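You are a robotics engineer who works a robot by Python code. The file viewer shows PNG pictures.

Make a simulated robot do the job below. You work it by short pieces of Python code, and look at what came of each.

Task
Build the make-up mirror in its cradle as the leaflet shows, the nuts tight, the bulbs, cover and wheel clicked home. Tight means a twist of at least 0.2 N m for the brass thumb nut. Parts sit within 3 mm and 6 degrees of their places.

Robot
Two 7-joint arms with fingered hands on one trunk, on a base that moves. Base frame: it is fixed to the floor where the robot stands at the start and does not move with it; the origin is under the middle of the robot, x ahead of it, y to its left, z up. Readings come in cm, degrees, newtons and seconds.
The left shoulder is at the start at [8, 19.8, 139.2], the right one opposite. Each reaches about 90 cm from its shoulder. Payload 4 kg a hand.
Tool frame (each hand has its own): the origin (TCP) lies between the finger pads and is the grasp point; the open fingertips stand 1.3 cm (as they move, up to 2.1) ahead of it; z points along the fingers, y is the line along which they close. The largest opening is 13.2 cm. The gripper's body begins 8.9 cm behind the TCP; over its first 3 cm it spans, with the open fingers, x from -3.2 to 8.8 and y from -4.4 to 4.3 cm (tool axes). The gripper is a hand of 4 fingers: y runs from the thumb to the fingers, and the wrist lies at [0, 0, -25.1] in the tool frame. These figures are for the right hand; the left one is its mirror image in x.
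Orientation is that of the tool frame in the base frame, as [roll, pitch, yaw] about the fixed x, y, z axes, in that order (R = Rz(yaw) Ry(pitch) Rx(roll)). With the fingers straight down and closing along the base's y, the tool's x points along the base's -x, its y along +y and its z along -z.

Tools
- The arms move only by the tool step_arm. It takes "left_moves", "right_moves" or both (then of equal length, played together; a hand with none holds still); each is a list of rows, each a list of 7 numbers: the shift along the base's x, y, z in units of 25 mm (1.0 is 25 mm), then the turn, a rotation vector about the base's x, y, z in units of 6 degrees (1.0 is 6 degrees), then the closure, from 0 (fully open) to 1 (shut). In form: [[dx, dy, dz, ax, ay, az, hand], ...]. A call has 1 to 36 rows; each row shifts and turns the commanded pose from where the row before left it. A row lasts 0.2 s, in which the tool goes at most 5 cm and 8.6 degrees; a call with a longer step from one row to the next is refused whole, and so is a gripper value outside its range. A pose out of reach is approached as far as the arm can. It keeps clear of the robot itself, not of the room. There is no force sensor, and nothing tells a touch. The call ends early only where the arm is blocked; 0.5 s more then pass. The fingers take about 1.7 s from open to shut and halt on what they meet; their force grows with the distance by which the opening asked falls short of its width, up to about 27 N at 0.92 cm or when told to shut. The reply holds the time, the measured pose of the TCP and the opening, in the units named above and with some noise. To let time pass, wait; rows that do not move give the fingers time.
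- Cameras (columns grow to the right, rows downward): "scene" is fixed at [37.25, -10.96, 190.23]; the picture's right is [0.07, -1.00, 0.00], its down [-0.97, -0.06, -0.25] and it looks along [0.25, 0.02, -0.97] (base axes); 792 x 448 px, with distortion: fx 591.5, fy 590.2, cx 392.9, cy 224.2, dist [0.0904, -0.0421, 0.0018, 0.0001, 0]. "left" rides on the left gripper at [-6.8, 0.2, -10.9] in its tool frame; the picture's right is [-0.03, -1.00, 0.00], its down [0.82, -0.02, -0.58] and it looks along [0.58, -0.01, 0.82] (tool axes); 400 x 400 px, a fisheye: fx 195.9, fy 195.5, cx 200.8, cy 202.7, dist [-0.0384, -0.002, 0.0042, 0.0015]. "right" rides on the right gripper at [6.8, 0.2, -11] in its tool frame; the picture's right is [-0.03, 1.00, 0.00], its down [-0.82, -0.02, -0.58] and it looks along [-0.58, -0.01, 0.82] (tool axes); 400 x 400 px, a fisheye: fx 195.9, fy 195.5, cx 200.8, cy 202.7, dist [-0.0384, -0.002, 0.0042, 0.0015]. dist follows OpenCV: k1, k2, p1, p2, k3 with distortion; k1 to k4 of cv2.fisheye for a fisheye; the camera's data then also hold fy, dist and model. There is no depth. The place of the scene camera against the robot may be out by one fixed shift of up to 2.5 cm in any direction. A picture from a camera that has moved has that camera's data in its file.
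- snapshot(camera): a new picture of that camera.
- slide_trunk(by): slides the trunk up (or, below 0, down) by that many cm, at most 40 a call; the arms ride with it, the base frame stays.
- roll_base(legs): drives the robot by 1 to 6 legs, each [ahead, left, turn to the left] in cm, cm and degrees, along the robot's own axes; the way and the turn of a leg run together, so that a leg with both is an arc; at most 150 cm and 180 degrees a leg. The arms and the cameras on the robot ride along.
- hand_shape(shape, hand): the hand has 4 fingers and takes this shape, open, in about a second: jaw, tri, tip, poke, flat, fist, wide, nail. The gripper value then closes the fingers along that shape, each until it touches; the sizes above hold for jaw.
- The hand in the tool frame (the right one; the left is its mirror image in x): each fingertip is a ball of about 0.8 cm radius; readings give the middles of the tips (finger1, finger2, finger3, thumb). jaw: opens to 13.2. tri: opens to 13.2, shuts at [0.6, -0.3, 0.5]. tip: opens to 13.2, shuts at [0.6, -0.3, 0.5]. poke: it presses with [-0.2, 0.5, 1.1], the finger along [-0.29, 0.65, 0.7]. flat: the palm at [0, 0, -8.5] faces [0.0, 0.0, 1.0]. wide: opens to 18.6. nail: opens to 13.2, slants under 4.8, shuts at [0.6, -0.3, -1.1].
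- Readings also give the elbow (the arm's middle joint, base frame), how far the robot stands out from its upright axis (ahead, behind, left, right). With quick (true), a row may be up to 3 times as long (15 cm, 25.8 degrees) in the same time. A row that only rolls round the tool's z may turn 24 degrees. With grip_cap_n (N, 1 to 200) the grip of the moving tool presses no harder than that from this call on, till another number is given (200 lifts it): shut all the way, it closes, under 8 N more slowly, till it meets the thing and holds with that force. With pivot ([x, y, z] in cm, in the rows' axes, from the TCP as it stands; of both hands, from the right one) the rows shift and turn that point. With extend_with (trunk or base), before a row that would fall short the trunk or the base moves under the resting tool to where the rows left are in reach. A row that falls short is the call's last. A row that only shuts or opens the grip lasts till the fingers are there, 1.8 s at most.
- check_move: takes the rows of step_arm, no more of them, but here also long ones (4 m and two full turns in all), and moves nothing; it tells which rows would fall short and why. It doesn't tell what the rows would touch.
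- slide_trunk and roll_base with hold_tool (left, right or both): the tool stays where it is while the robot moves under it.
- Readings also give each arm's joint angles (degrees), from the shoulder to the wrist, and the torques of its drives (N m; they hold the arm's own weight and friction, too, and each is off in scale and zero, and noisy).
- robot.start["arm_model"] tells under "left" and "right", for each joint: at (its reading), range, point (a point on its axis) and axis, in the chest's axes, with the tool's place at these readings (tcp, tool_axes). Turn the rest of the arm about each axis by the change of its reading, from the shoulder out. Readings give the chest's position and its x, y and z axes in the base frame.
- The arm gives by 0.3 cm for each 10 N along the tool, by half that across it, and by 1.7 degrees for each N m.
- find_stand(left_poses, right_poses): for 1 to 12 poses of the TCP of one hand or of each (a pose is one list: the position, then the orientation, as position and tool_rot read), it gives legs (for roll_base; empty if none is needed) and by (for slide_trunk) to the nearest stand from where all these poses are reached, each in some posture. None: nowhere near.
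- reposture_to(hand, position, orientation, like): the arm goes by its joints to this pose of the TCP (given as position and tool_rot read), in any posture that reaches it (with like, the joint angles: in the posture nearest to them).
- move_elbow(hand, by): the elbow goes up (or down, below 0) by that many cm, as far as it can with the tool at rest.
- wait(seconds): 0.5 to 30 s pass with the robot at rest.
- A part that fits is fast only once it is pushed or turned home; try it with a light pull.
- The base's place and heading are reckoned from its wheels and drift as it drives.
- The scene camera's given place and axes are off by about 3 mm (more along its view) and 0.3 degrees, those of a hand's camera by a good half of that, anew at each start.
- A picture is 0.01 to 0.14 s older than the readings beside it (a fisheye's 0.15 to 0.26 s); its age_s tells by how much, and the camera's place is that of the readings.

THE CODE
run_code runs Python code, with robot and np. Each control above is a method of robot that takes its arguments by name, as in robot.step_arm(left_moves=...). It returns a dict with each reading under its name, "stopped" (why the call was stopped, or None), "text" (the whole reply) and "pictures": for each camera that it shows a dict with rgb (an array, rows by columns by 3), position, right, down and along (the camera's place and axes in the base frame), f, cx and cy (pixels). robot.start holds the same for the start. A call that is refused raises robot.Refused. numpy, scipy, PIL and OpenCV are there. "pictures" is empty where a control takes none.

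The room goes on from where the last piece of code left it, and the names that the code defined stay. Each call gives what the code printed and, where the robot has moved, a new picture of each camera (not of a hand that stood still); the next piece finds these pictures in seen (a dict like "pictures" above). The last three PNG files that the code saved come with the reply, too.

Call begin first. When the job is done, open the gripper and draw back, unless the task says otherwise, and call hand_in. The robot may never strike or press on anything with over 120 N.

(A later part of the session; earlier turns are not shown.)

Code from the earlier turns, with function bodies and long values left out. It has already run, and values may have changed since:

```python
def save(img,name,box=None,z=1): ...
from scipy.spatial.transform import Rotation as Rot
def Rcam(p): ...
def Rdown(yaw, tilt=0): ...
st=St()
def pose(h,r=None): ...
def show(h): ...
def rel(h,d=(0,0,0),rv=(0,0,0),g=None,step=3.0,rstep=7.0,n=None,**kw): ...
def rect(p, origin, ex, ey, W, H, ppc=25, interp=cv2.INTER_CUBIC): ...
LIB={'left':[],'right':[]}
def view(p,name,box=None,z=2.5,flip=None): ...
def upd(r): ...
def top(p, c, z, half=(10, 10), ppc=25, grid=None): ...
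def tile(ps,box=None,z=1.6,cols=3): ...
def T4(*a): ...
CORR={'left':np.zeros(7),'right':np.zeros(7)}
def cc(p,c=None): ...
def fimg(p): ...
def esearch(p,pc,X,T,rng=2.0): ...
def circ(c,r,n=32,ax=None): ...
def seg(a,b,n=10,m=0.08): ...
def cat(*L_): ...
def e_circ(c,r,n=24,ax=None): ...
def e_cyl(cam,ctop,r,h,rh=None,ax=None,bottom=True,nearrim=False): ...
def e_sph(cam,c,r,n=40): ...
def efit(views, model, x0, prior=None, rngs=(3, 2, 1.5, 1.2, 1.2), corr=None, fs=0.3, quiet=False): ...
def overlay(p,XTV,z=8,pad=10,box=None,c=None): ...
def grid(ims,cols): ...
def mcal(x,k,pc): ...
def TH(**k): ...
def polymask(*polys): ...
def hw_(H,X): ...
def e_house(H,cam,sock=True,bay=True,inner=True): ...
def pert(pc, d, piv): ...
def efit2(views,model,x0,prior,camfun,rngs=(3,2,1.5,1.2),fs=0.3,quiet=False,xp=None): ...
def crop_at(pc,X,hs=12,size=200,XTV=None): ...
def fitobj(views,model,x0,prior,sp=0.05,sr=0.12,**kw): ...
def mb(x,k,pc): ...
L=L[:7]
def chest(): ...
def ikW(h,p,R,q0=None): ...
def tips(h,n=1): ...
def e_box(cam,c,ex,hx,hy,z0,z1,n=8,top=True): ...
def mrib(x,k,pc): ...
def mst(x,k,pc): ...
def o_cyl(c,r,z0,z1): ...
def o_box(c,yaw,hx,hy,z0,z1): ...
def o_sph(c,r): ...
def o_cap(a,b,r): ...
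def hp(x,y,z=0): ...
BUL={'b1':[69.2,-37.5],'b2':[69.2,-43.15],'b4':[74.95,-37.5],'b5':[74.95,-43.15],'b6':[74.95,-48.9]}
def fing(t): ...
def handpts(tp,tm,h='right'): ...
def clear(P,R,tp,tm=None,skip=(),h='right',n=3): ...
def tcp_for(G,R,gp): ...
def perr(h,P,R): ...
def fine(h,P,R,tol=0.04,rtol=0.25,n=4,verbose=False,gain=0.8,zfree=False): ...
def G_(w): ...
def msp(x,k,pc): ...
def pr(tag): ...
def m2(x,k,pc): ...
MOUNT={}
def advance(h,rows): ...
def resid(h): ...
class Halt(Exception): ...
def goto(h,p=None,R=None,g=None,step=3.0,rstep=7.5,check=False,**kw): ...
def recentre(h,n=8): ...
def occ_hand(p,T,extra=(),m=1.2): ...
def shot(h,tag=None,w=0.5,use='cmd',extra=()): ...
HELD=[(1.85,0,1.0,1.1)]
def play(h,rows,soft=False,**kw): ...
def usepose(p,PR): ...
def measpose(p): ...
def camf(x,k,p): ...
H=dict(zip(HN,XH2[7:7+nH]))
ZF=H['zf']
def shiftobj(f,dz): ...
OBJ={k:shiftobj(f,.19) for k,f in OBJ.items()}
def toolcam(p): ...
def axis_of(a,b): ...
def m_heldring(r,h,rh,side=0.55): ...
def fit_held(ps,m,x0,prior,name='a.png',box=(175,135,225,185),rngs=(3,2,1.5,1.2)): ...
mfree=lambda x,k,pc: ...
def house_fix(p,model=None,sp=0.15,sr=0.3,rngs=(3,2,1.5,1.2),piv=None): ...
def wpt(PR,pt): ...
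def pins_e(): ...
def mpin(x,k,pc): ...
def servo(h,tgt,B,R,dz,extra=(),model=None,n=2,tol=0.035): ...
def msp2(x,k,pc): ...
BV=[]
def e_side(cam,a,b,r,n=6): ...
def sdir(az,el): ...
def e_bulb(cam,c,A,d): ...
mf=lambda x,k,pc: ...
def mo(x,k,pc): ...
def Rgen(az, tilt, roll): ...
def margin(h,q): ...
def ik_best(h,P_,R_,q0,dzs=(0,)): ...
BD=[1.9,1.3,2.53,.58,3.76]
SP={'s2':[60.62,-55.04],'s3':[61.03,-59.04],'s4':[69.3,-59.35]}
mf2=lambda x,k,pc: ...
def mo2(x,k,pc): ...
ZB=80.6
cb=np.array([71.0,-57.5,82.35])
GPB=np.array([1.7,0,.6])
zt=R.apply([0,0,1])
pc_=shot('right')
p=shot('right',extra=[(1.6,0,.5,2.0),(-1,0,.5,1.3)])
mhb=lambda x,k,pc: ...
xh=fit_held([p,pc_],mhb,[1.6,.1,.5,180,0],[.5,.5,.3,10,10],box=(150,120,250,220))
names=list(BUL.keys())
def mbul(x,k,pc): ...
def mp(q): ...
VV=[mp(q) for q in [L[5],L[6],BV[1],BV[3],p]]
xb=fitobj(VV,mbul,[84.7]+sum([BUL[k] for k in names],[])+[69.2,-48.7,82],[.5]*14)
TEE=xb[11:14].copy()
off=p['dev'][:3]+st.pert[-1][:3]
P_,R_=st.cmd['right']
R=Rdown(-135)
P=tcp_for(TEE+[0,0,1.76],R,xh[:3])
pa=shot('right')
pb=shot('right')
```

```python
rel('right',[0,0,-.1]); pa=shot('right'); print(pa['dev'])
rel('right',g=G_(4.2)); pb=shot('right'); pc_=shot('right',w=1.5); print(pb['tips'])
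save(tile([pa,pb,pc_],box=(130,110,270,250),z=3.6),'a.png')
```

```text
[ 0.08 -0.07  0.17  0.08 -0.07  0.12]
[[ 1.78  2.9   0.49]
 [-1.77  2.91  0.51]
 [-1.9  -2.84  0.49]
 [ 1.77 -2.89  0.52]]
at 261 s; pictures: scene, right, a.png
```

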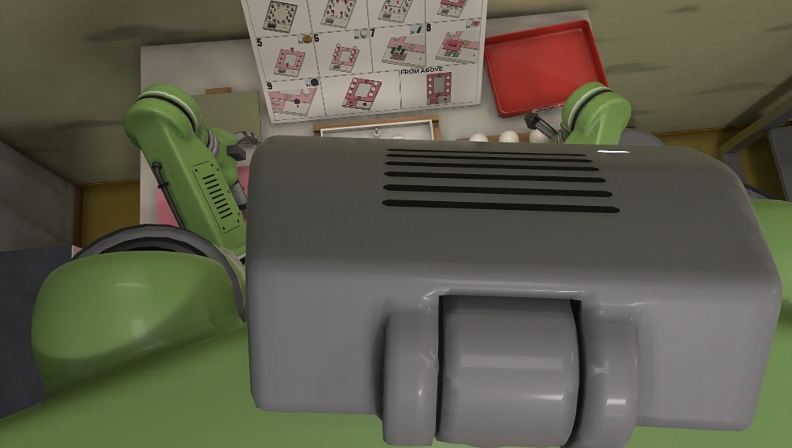

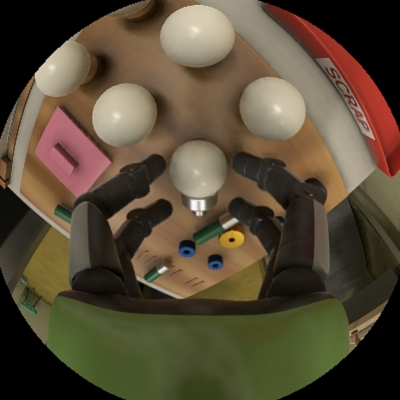

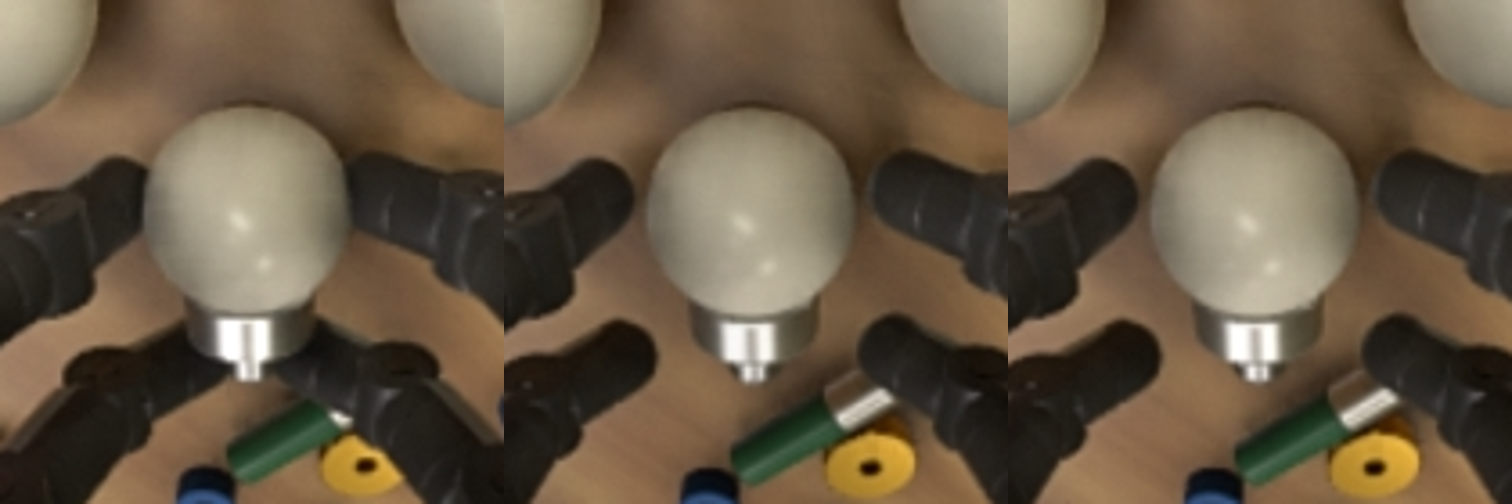

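```python
rel('right',g=G_(4.7)); rel('right',[0,0,3],step=.6); rel('right',[0,0,4.5],step=1.5)
c3=TEE+[0,0,1.76]; OBJ['b3']=o_sph(c3,1.9); OBJ['b3s']=o_cap(c3,c3+sdir(-135,0)*3.0,1.3)
OBJ['board']=lambda X: X[:,2]*0+9
ZS=91.5
def best_yaws(c,zball,topen,tclosed,skip,gp=(1.82,0.03,.5),yaws=range(-180,180,5),n=6,h='right'):
    res=[]
    for yaw in yaws:
        R=Rdown(yaw); P=tcp_for([c[0],c[1],zball],R,gp)
        res.append((min(clear(P,R,topen,skip=skip,h=h)[0],clear(P,R,tclosed,.8,skip=skip,h=h)[0],clear(P+[0,0,2],R,topen,skip=skip,h=h)[0]),yaw))
    return sorted(res,reverse=True)[:n]
def yaw_to(h,P,yaw,g=None,**kw):
    # turn by the given (unwrapped) yaw, in steps below 180 degrees
    y0=st.yaw[h]; n=max(1,int(np.ceil(abs(yaw-y0)/120))); P0=st.cmd[h][0].copy()
    for i in range(1,n+1): goto(h,P0+(np.array(P)-P0)*i/n,Rdown(y0+(yaw-y0)*i/n),g=g,rstep=8.3,**kw)
    st.yaw[h]=yaw
st.yaw={'right':-135,'left':90}
def up(h,z=None,step=2.5):
    P_=st.cmd[h][0]; goto(h,[P_[0],P_[1],z or ZS],step=step)
def pick_ring(c,yaw,r,hh,rh,opening,cap=8,dz=1.62,gp=(1.82,.03,0)):
    h='right'; R=Rdown(yaw); P=tcp_for([c[0],c[1],ZB+dz],R,gp)
    yaw_to(h,[P[0],P[1],ZS],yaw,g=G_(opening)); goto(h,P+[0,0,2.5],R,step=2); p=shot(h); p['occ']=None
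    m=lambda x,k,pc: e_cyl(pc['position'],[x[0],x[1],ZB+hh],r,hh,rh)
    x=efit2([p],m,c[:2],[1,1],lambda x,k,p:cc(p),rngs=(5,3,2,1.5,1.2)); print('seen',x,'dev',p['dev'],st.r['right_joint angles'])
    assert np.linalg.norm(x-c[:2])<.5 and st.med<.4
    P=tcp_for([x[0],x[1],ZB+dz],R,gp)
    goto(h,P+[0,0,.8],R,step=1); goto(h,P,R,step=.3); pa=shot(h); print(pa['dev'])
    rel(h,g=1,grip_cap_n=cap); upd(robot.wait(seconds=.7))
    rel(h,[0,0,2.4],step=.8); pb=shot(h); print(pb['tips'])
    save(tile([p,pa,pb],box=(140,110,260,230),z=4),'a.png')
    return pb
for k in SP: print(k,best_yaws(SP[k],ZB+.9,2.2,1.7,[k]))
pb=pick_ring(np.array(SP['s3']),-115,.89,1.0,.36,2.8); OBJ.pop('s3')
```

```text
s2 [((-0.2, 'n2'), 60), ((-0.24, 'n2'), 70), ((-0.24, 'n2'), 65), ((-0.29, 'bat3'), 55), ((-0.3, 'bat3'), 125), ((-0.39, 'bat3'), 75)]
s3 [((1.39, 'bat2'), -115), ((1.37, 'n2'), -110), ((1.24, 'bat2'), -120), ((1.15, 'bat2'), -125), ((1.13, 's2'), -130), ((1.1, 'n2'), -105)]
s4 [((-0.03, 'n2'), -145), ((-0.06, 'n2'), -140), ((-0.08, 'wheel'), -60), ((-0.12, 'wheel'), -100), ((-0.16, 'n2'), -105), ((-0.2, 'wheel'), -65)]
fit n 47 med|r| 0.23
seen [ 60.89 -59.23] dev [ 0.18  0.03 -0.17  0.05  0.07 -0.01] [43.0, -12.2, 11.0, 104.8, 132.9, 130.3, 114.3]
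[ 0.2  -0.02  0.02 -0.1  -0.01 -0.06]
[[ 1.76  1.53  0.47]
 [-1.84  0.66  0.51]
 [-1.76 -0.6   0.45]
 [ 1.76 -1.47  0.48]]
at 273 s; pictures: scene, right, a.png
```

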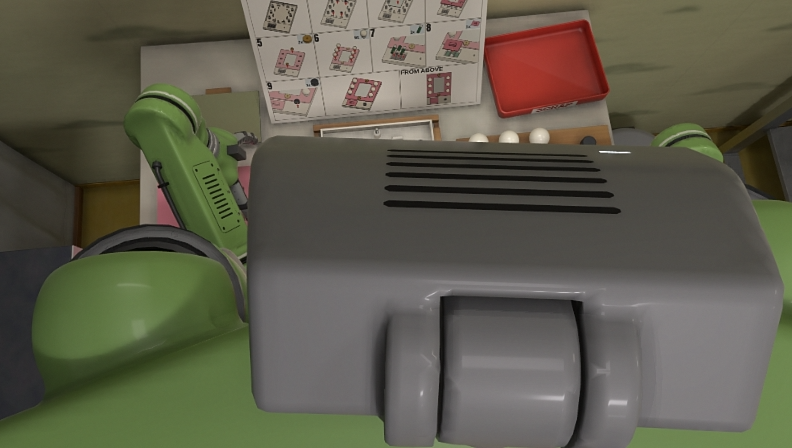

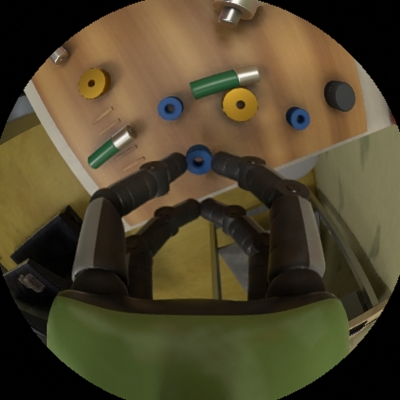

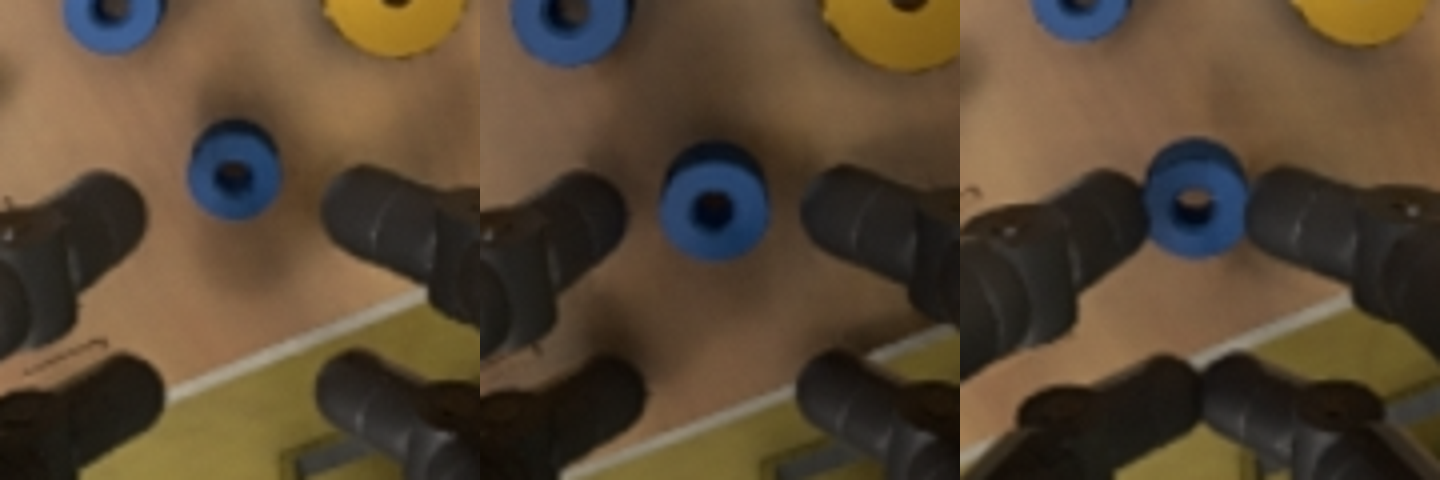

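```python
MSP=m_heldring(0.89,1.0,0.385)
def carry_spacer(i,j,yaw):
    h='right'; tgt=hp(6.6*i,3.6*j,ZF); R=Rdown(yaw); B=np.array([1.9,.05,1.6])
    up(h); P=tcp_for(tgt+[0,0,7],R,B); yaw_to(h,[P[0],P[1],ZS],yaw); goto(h,tcp_for(tgt+[0,0,4],R,B),R,step=2)
    ps=[shot(h,extra=HELD) for _ in range(2)]; house_fix(ps[-1],sp=.25,sr=.4,rngs=(5,3,2,1.5,1.2)); st.cmd[h]=ps[-1]['true']; print(st.r['right_joint angles'])
    x=fit_held(ps,MSP,[1.9,0.05,0.62,0,0],[.5,.5,.08,10,10])
    B=x[:3]-axis_of(x[3],x[4])*1.0; print('B',B)
    return tgt,R,B
tgt,R,B=carry_spacer(-1,1,-28)
```

```text
fix [-0.    0.02 -0.02  0.16  0.44 -0.15] sd [0.   0.01 0.01] med 0.22 n 457 dev [-0.1  -0.01  0.01  0.12  0.32 -0.22]
[-42.6, -1.0, 10.0, 96.4, 130.8, 133.7, 110.8]
fit n 123 med|r| 0.20
held [ 2.04  0.1   0.52 -1.26  2.71] sd [0.01 0.01 0.03 0.45 0.73]
B [2.06 0.05 1.51]
at 280 s; pictures: scene, right, a.png
```

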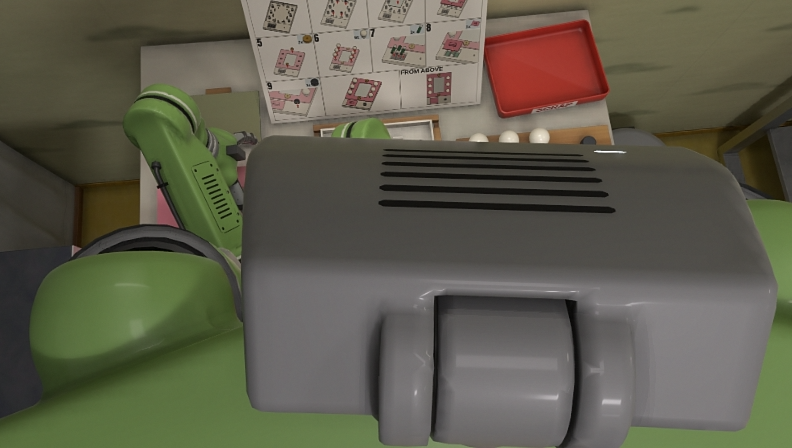

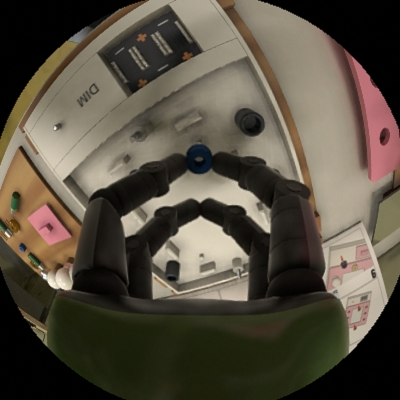

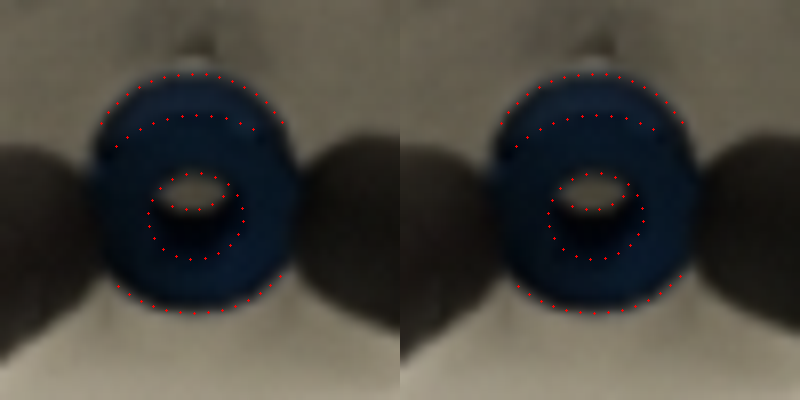

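```python
def descend(h,tgt,B,R,zs,extra=(),model=None,gain=.8,step=.4,tol=0.07,retry=2):
    ims=[]
    for dz in zs:
        for t in range(retry+1):
            goto(h,tcp_for(tgt+[0,0,dz],R,B),R,step=step); p=shot(h,extra=extra)
            import io,contextlib
            with contextlib.redirect_stdout(io.StringIO()): house_fix(p,model)
            e=wpt(p['true'],B)-tgt-[0,0,dz]; print(' dz',dz,'err',e,'med %.2f'%st.med)
            P_,R_=st.cmd[h]; st.cmd[h]=(P_+e*[gain,gain,0],R_)
            if np.linalg.norm(e[:2])<tol: break
        ims.append(p)
        if e[2]>.3: print('held up'); break
    return ims,e
def finish_spacer(tgt,R,B,key):
    h='right'
    ims,e=descend(h,tgt,B,R,[1.6,.95,.55,.2],HELD)
    if e[2]>.2: save(tile(ims,box=(160,120,240,200),z=4,cols=4),'a.png'); return
    rel(h,g=G_(2.4)); rel(h,[0,0,1.2],step=.4); rel(h,R.apply([-1.7,0,0])+[0,0,2],step=1); p=shot(h); house_fix(p); st.cmd[h]=p['true']; ims.append(p)
    x=efit2([p['cam']],msp2,tgt+[0,0,1],[1,1,.001],lambda x,k,p:p); print('seat',x-tgt)
    save(tile(ims,box=(160,100,240,200),z=3.6,cols=5),'a.png'); OBJ[key]=o_cyl(tgt,.9,80,ZF+1)
finish_spacer(tgt,R,B,'sp-11')
```

```text
dz 1.6 err [ 0.17 -0.1   0.02] med 0.24
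 dz 1.6 err [-0.02 -0.05  0.  ] med 0.20
 dz 0.95 err [-0.07 -0.01  0.02] med 0.22
 dz 0.55 err [ 0.11  0.06 -0.06] med 0.21
 dz 0.55 err [-0.02  0.04 -0.01] med 0.24
 dz 0.2 err [0.01 0.07 0.  ] med 0.23
 dz 0.2 err [-0.    0.05 -0.04] med 0.24
fix [ 0.01 -0.08 -0.05 -0.02 -0.37  0.36] sd [0.   0.   0.01] med 0.23 n 484 dev [-0.09 -0.06  0.01 -0.02 -0.53  0.24]
fit n 48 med|r| 0.19
seat [ 0.05 -0.02  1.  ]
at 293 s; pictures: scene, right, a.png
```

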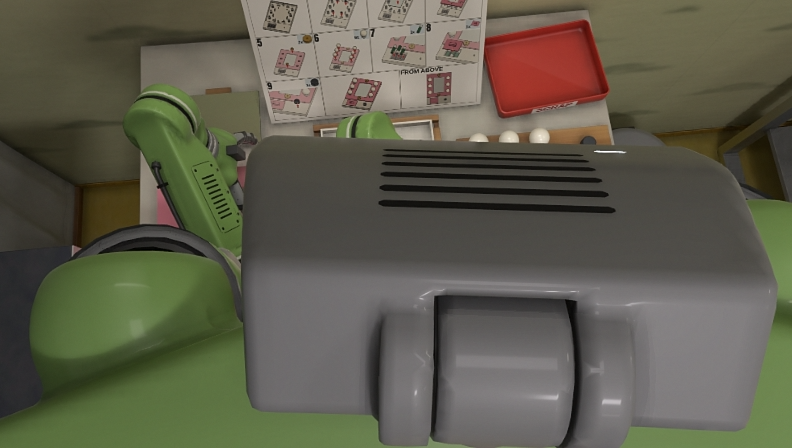

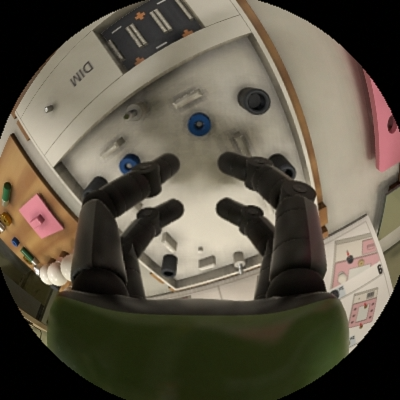

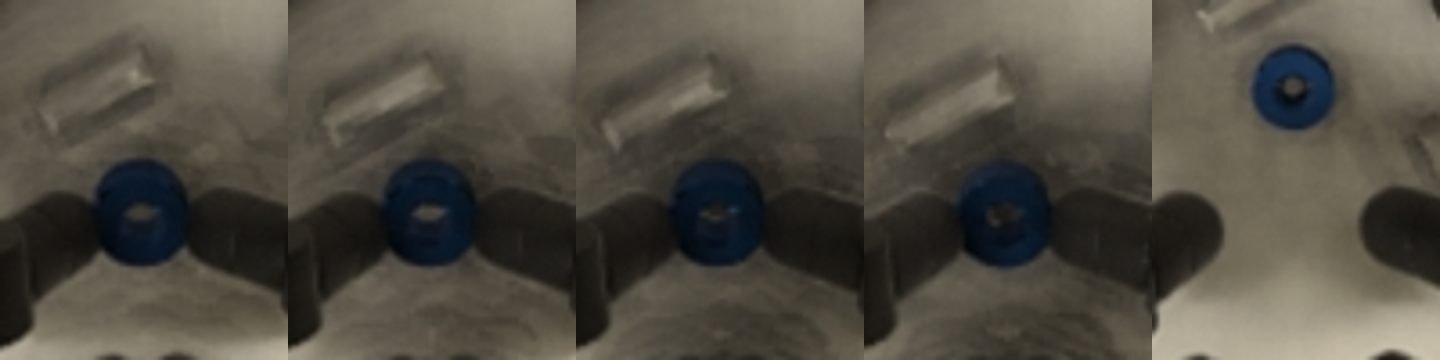

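```python
SP.pop('s3'); SP['s4']=[69.3,-59.6]; OBJ['s4']=o_cyl(SP['s4'],.9,80,81.6); OBJ['s2']=o_cyl(SP['s2'],.9,80,81.6)
OBJ['wheel']=o_cyl([74.4,-58.63],1.34,80,82.05); OBJ['n2']=o_cyl([65.24,-56.95],1.27,80,81.75); OBJ['bat3']=o_cap([63.3,-54.6,81.3],[66.9,-55.1,81.3],.72)
for k in SP: print(k,best_yaws(SP[k],ZB+.95,2.1,1.7,[k],n=8))
```

```text
s2 [((0.08, 'n2'), -120), ((0.05, 'n2'), 60), ((0.05, 'n2'), -115), ((0.01, 'n2'), 65), ((-0.12, 'bat3'), -110), ((-0.15, 'bat2'), -125), ((-0.16, 'bat3'), 55), ((-0.17, 'bat3'), 70)]
s4 [((0.31, 'n2'), -145), ((0.3, 'wheel'), -100), ((0.21, 'wheel'), -60), ((0.21, 'n2'), -105), ((0.15, 'n2'), -140), ((0.12, 'wheel'), -95), ((0.07, 'n2'), -110), ((0.06, 'wheel'), -65)]
at 293 s; pictures: none, as the robot has not moved
```

```python
up('right')
pb=pick_ring(np.array(SP['s4']),-100,.89,1.0,.36,2.6); OBJ.pop('s4')
import shutil; shutil.copy('a.png','b.png')
assert 1.2<abs(pb['tips'][0,1])<1.9
print(clear(tcp_for(hp(6.6,-3.6,ZF+.2),Rdown(152),[1.9,0,1.55]),Rdown(152),2.0))
tgt,R,B=carry_spacer(1,-1,152)
```

```text
fit n 48 med|r| 0.18
seen [ 69.57 -59.73] dev [ 0.07  0.2   0.18 -0.07  0.08 -0.1 ] [34.5, 1.6, 7.7, 94.1, 132.7, 130.1, 107.9]
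[-0.13  0.13  0.11 -0.05  0.2  -0.06]
[[ 1.77  1.37  0.52]
 [-1.78  0.59  0.37]
 [-1.8  -0.52  0.47]
 [ 1.86 -1.46  0.54]]
[(0.07, 'srib1-1'), (0.47, 'sock1-1'), (0.53, 'stud1')]
fix [-0.03  0.31  0.18  0.21 -0.04 -0.03] sd [0.01 0.01 0.01] med 0.26 n 437 dev [ 0.01  0.33  0.2   0.13  0.1  -0.19]
[-28.1, -4.5, 36.7, 66.6, 137.8, 122.4, -76.7]
fit n 126 med|r| 0.20
held [ 1.73  0.01  0.59 -2.8  -0.57] sd [0.01 0.01 0.03 0.34 0.61]
B [1.78 0.02 1.59]
at 317 s; pictures: scene, right, b.png, a.png
```

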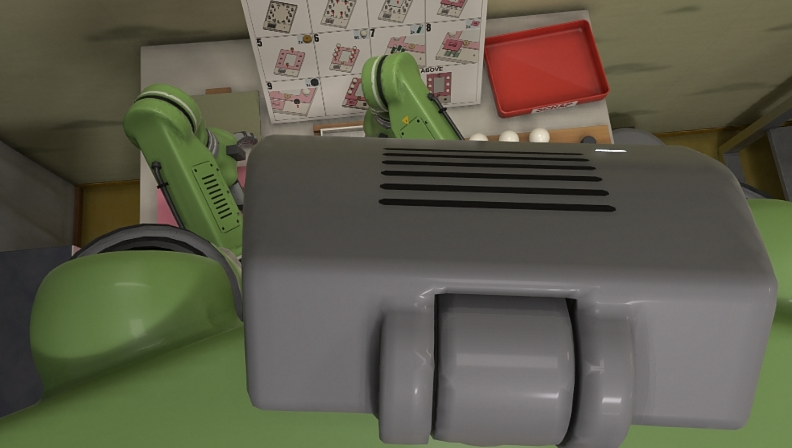

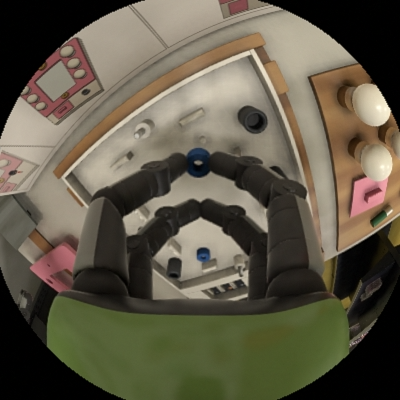

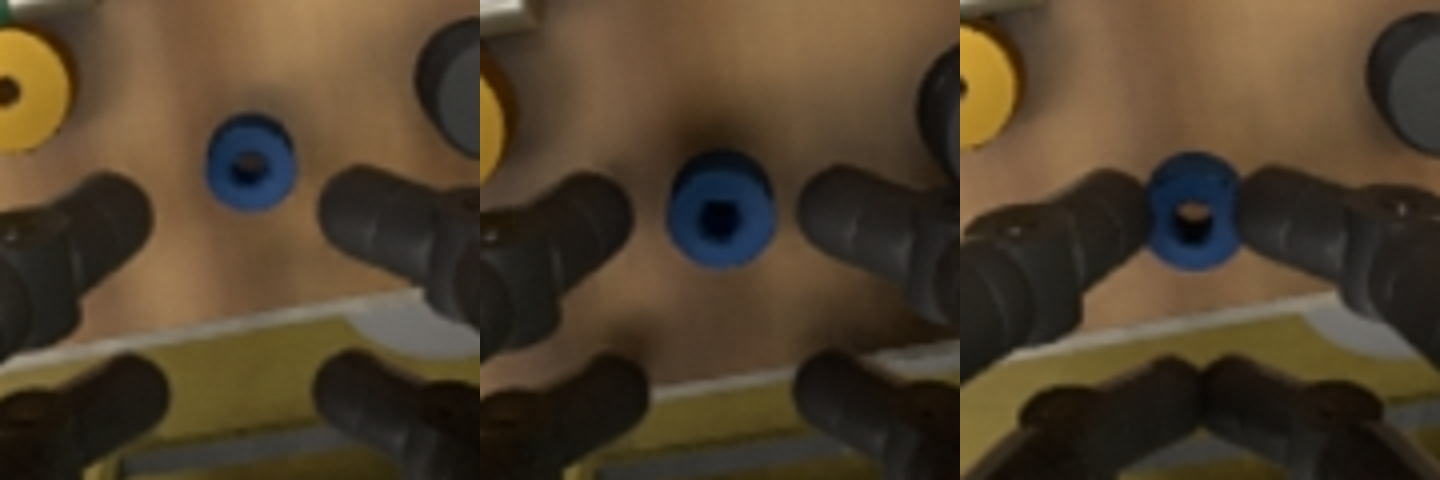

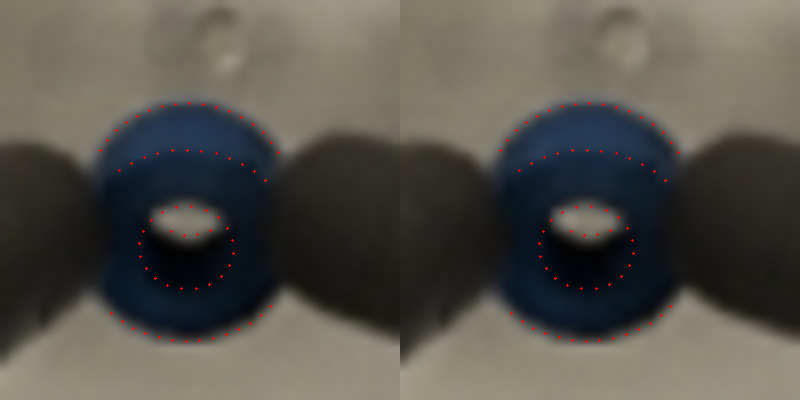

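```python
finish_spacer(tgt,R,B,'sp1-1'); shutil.copy('a.png','c.png')
assert 'sp1-1' in OBJ
up('right')
pb=pick_ring(np.array(SP['s2']),-118,.89,1.0,.36,2.5); OBJ.pop('s2')
shutil.copy('a.png','b.png')
assert 1.2<abs(pb['tips'][0,1])<1.9
tgt,R,B=carry_spacer(1,1,208)
```

```text
dz 1.6 err [ 0.1   0.09 -0.07] med 0.26
 dz 1.6 err [ 0.07 -0.05 -0.11] med 0.24
 dz 1.6 err [-0.05 -0.08 -0.19] med 0.21
 dz 0.95 err [-0.03 -0.05 -0.14] med 0.23
 dz 0.55 err [-0.04 -0.   -0.16] med 0.21
 dz 0.2 err [-0.04  0.07 -0.14] med 0.23
 dz 0.2 err [ 0.03  0.04 -0.12] med 0.25
fix [-0.07  0.12  0.04  0.02  0.05 -0.03] sd [0.   0.01 0.01] med 0.22 n 483 dev [-0.1  -0.01  0.09  0.07  0.   -0.12]
fit n 47 med|r| 0.17
seat [0.03 0.02 1.  ]
fit n 48 med|r| 0.25
seen [ 60.66 -54.82] dev [ 0.02 -0.38 -0.06  0.06 -0.1   0.38] [38.5, -13.3, 3.5, 113.9, 132.5, 131.0, 121.0]
[ 0.02 -0.23  0.02 -0.05 -0.29  0.26]
[[ 1.78  1.5   0.52]
 [-1.8   0.5   0.39]
 [-1.76 -0.64  0.37]
 [ 1.89 -1.41  0.43]]
fix [-0.07 -0.38 -0.22 -0.06 -0.12 -0.08] sd [0.01 0.01 0.01] med 0.26 n 406 dev [-0.08 -0.44 -0.21  0.01 -0.04  0.02]
[-33.7, -0.8, 39.4, 57.0, 140.6, 117.5, -124.3]
fit n 125 med|r| 0.17
held [ 1.84  0.01  0.53 -3.22 -1.79] sd [0.01 0.01 0.03 0.38 0.65]
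B [1.9  0.05 1.53]
at 360 s; pictures: scene, right, c.png, b.png, a.png
```

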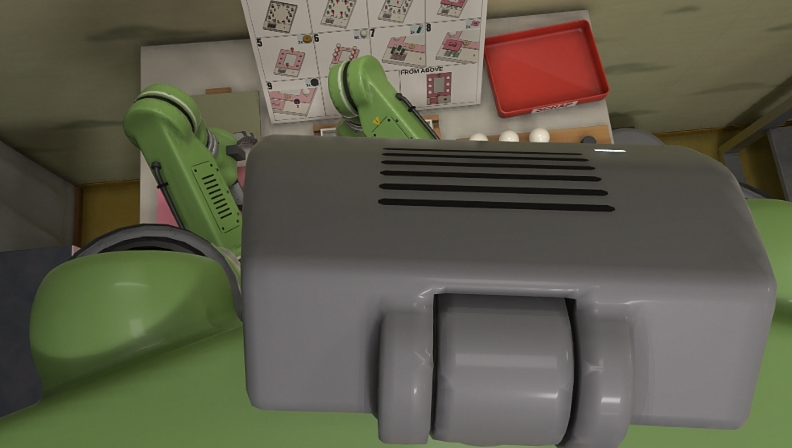

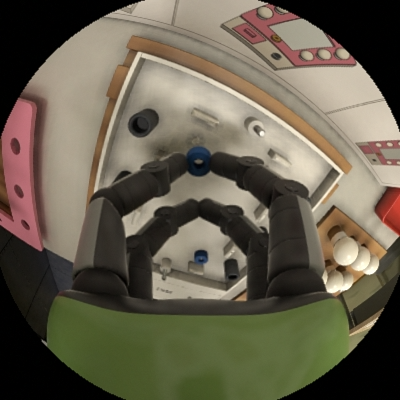

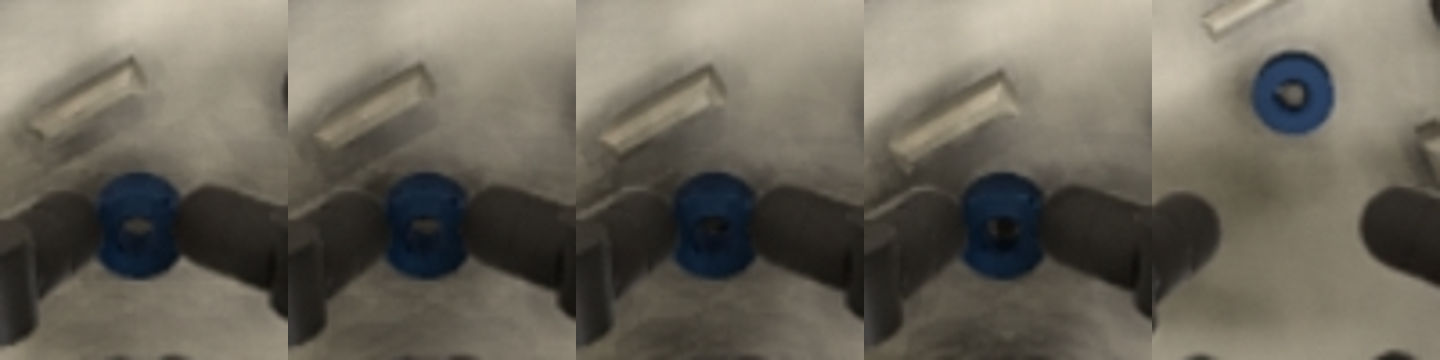

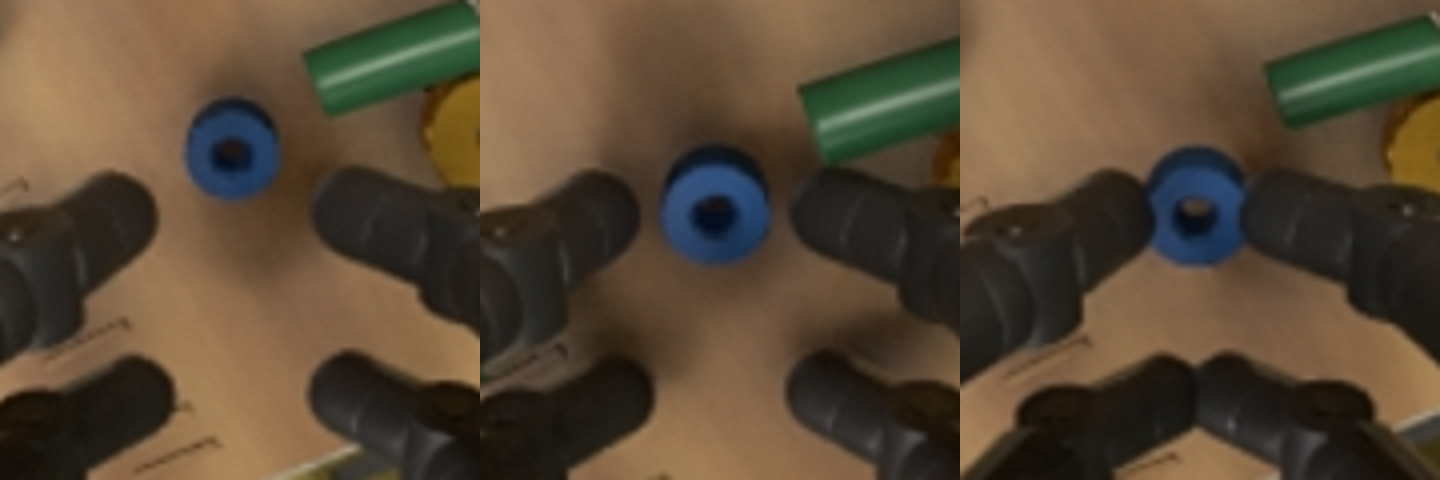

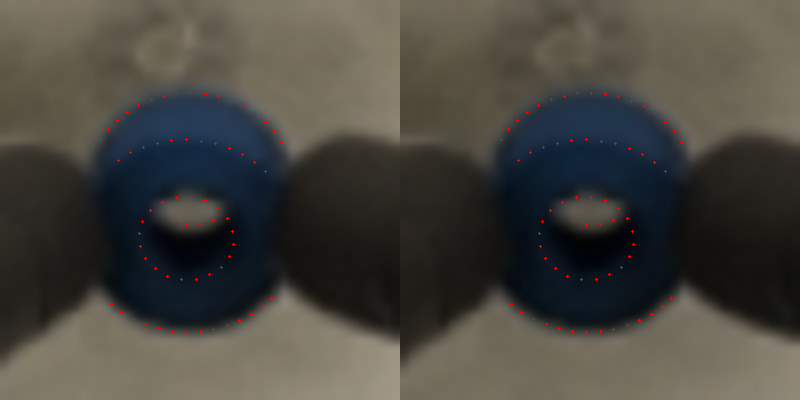

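```python
finish_spacer(tgt,R,B,'sp11'); shutil.copy('a.png','c.png')
assert 'sp11' in OBJ
up('right',90); VV=[]
for pp,yw in(([72,-18,89],180),([70,-18,89],90),([70,-18,89],0)):
    yaw_to('right',pp,yw,g=0); p=shot('right'); house_fix(p,sp=.25,sr=.4,rngs=(5,3,2,1.5,1.2)); VV.append(p['cam'])
st.cmd['right']=p['true']
for i in(-1,1):
    for j in(-1,1):
        t=hp(6.6*i,3.6*j,ZF+1); x=efit2(VV,msp2,t,[1,1,1],lambda x,k,p:p,quiet=True); print(i,j,x-t)
```

```text
dz 1.6 err [-0.   -0.05 -0.05] med 0.23
 dz 0.95 err [-0.09 -0.01  0.03] med 0.25
 dz 0.95 err [-0.02 -0.05 -0.03] med 0.26
 dz 0.55 err [-0.03  0.01  0.08] med 0.24
 dz 0.2 err [-0.   -0.05  0.02] med 0.24
fix [ 0.07  0.08 -0.12  0.06  0.04 -0.11] sd [0.   0.01 0.01] med 0.22 n 470 dev [ 0.02  0.09 -0.16  0.02  0.08 -0.14]
fit n 46 med|r| 0.12
seat [ 0.01 -0.01  1.  ]
fix [ 0.05 -0.01  0.07  0.07  0.06  0.17] sd [0.   0.01 0.01] med 0.22 n 767 dev [ 0.19 -0.02  0.11  0.12  0.14  0.17]
fix [0.02 0.04 0.04 0.14 0.04 0.11] sd [0.01 0.01 0.  ] med 0.24 n 729 dev [-0.04  0.01  0.06  0.2   0.06  0.09]
fix [ 0.18 -0.08  0.21  0.1  -0.02  0.17] sd [0.01 0.01 0.  ] med 0.24 n 769 dev [ 0.1  -0.09  0.21  0.05 -0.    0.21]
-1 -1 [-0.02  0.04 -0.04]
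-1 1 [ 0.03 -0.   -0.03]
1 -1 [ 0.03  0.01 -0.01]
1 1 [ 0.02 -0.01 -0.03]
at 380 s; pictures: scene, right, a.png, c.png
```

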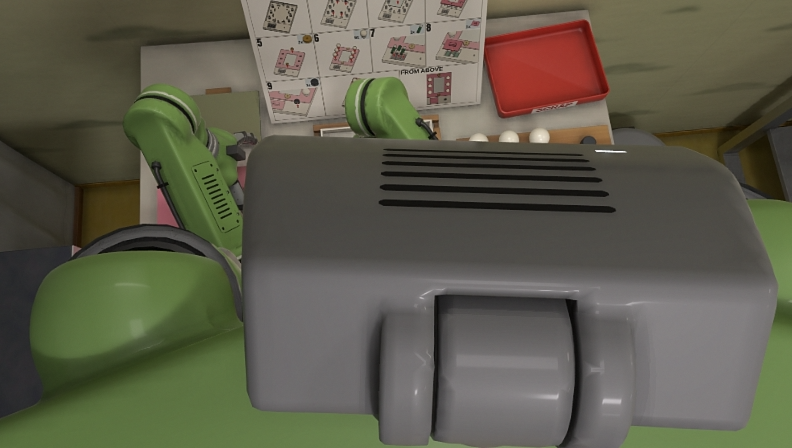

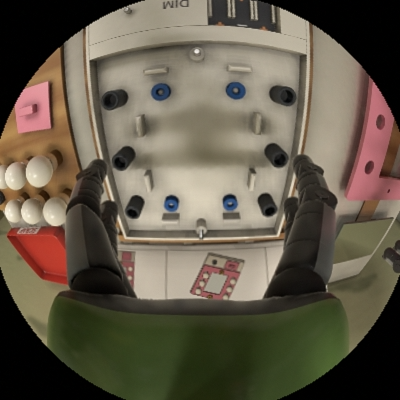

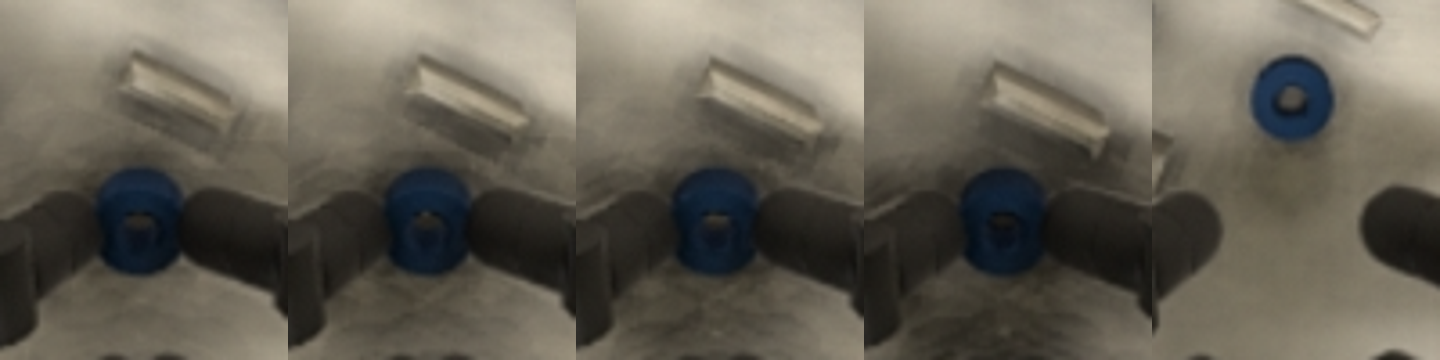

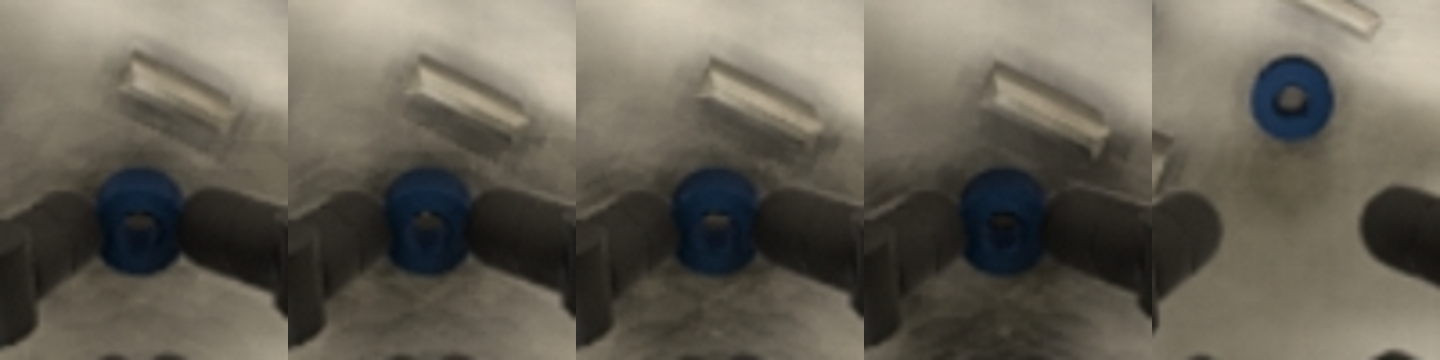

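```python
up('right',92.5); yaw_to('right',[70,-57,93],0)
st.cmd['left']=pose('left')
A=[q for q in LIB['left'] if 'read' not in q]
MOUNT['left']=(np.array([-6.8,0.1,-10.88]),Rot.from_matrix([q['tool'][1].inv().as_matrix()@Rcam(q) for q in A]).mean().as_matrix())
goto('left',[70,0,92],Rdown(90,0)); LV=[]
for pp,R_ in(([70,-18,90],Rdown(90)),([70,-18,90],Rdown(30)),([66,-16,89],Rdown(0,25)),([70,-18,90],Rdown(90)),([70,-20,89],Rdown(90,-22)),([72,-18,90],Rdown(180)),([70,-18,89],Rdown(180,-30)),([66,-18,90],Rdown(240))):
    goto('left',pp,R_,rstep=8.3); LV.append(shot('left',use='meas')); print(LV[-1]['dev'],st.r['left_joint angles'])
st.yaw['left']=240
m=np.array([q['read'][1].inv().apply(q['given'][0]-q['read'][0]) for q in LV]+[q['tool'][1].inv().apply(q['position']-q['tool'][0]) for q in A]); print(m.mean(0),m.std(0))
save(tile(LV,z=1,cols=4),'a.png')
```

```text
[-0.    0.54 -0.14 -0.05 -0.23  0.04] [-28.5, -9.4, 26.0, 93.5, 124.6, 141.8, -26.3]
[-0.27  0.6   0.03 -0.12  0.03  0.01] [-28.5, -14.5, 35.4, 87.5, 127.0, 138.8, -84.0]
[ 0.04  0.67 -0.09 -0.18  0.11 -0.22] [-41.6, -34.2, 26.0, 110.8, 132.4, 100.9, -80.1]
[-0.22  0.45 -0.14 -0.03 -0.23 -0.14] [-28.5, -10.9, 28.4, 92.3, 125.1, 141.3, -26.1]
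[-0.28  0.58 -0.09  0.1  -0.04 -0.28] [-17.0, -12.1, 19.2, 99.7, 158.3, 123.3, -20.8]
[-0.24  0.46 -0.24  0.28  0.06 -0.26] [-27.2, -3.8, 20.9, 93.2, 123.8, 142.8, 61.3]
[-0.05  0.57 -0.19  0.48  0.13  0.15] [-42.6, -19.7, 9.1, 114.9, 129.3, 98.7, 101.7]
[-0.05  0.42 -0.15  0.12  0.41 -0.06] [-31.9, -9.5, 15.6, 106.9, 118.8, 149.4, 121.1]
[ -6.81   0.09 -10.92] [0.08 0.12 0.09]
at 405 s; pictures: scene, right, left, a.png
```

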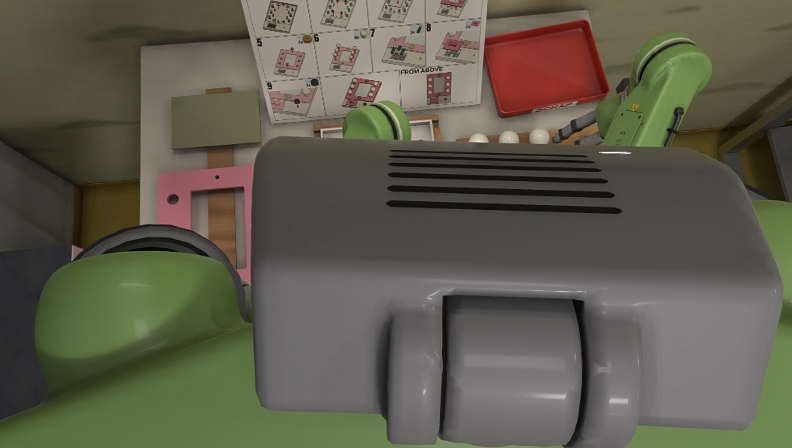

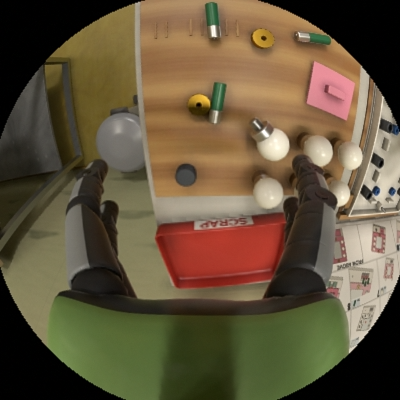

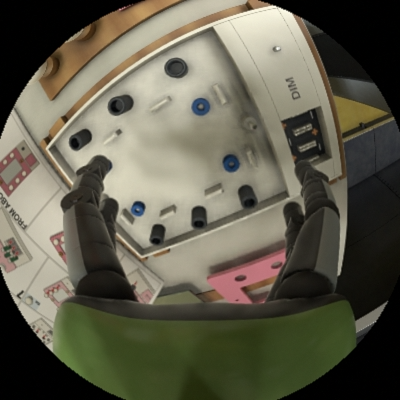

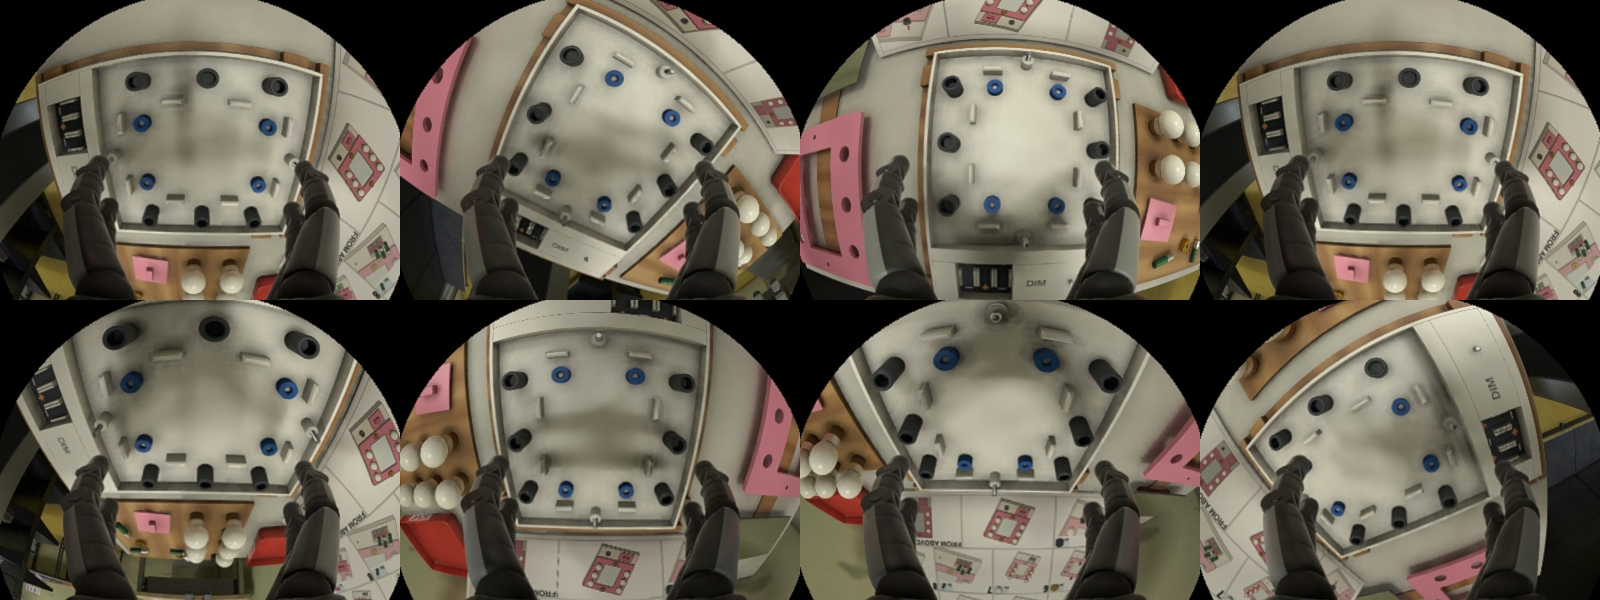

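```python
def sp_e(cam): return cat(*[e_cyl(cam,hp(6.6*i,3.6*j,ZF+1),.89,1,.36) for i in(-1,1) for j in(-1,1)])
st.hm=lambda cam,pc: cat(e_house(H,cam),sp_e(cam))
def camfL(x,k,p): return pert(cc(p,x[:7]),x[10+6*k:16+6*k]+np.r_[x[7:10],0,0,0],p['tool'][0])
x=efit2(LV,lambda x,k,pc:st.hm(pc['position'],pc),np.zeros(10+6*len(LV)),[.2,.2,.2,.25,.25,.25,.01,.1,.1,.1]+[.05,.05,.05,.13,.13,.13]*len(LV),camfL,rngs=(6,4,3,2,1.5,1.2))
print(x[:10],MOUNT['left'][1]@x[:3]); print(x[10:].reshape(-1,6)); CORR['left']=x[:7].copy()
dv=np.mean([q['dev'] for q in LV],0); P_,R_=st.cmd['left']; st.cmd['left']=(P_+dv[:3],Rot.from_rotvec(np.radians(dv[3:]))*R_)
GV=[]
for pp,yw in(([68,13,92],180),([80,13,91],180),([84,14,90],90),([70,14,91],90),([64,14,91],90)):
    yaw_to('left',pp,yw); GV.append(shot('left',use='meas')); print(GV[-1]['dev'],st.r['left_joint angles'])
save(tile(GV,z=1.3),'a.png')
```

```text
fit n 3978 med|r| 0.19
[-0.08 -0.06 -0.27 -0.11  0.    0.01  0.   -0.04 -0.02 -0.08] [-0.21  0.08 -0.18]
[[-0.03  0.01 -0.03 -0.02  0.08 -0.06]
 [ 0.03 -0.03 -0.06 -0.   -0.15  0.05]
 [-0.01  0.   -0.05  0.09 -0.07 -0.04]
 [ 0.01  0.05  0.11 -0.08  0.07 -0.05]
 [ 0.03  0.02  0.03 -0.03 -0.04 -0.02]
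 [ 0.06 -0.07  0.01  0.11  0.    0.07]
 [-0.04 -0.05  0.01 -0.04 -0.04  0.02]
 [-0.05  0.05 -0.05  0.08  0.01  0.08]]
[-0.12 -0.13 -0.11  0.3   0.21  0.14] [24.9, -22.6, 41.0, 93.8, 120.3, 146.9, 6.3]
[ 0.   -0.17  0.25  0.23  0.15 -0.24] [18.2, 3.3, 29.5, 75.3, 126.9, 138.6, 19.0]
[-0.11  0.17 -0.04  0.15 -0.18 -0.2 ] [18.3, 8.7, 33.5, 59.3, 135.2, 126.5, -62.7]
[ 0.07  0.02  0.05  0.16 -0.14 -0.03] [25.1, -22.9, 48.9, 81.8, 127.7, 137.7, -77.0]
[-0.14  0.05  0.23  0.07 -0.25 -0.21] [30.3, -35.0, 51.4, 91.5, 127.8, 137.6, -82.1]
at 417 s; pictures: scene, left, a.png
```

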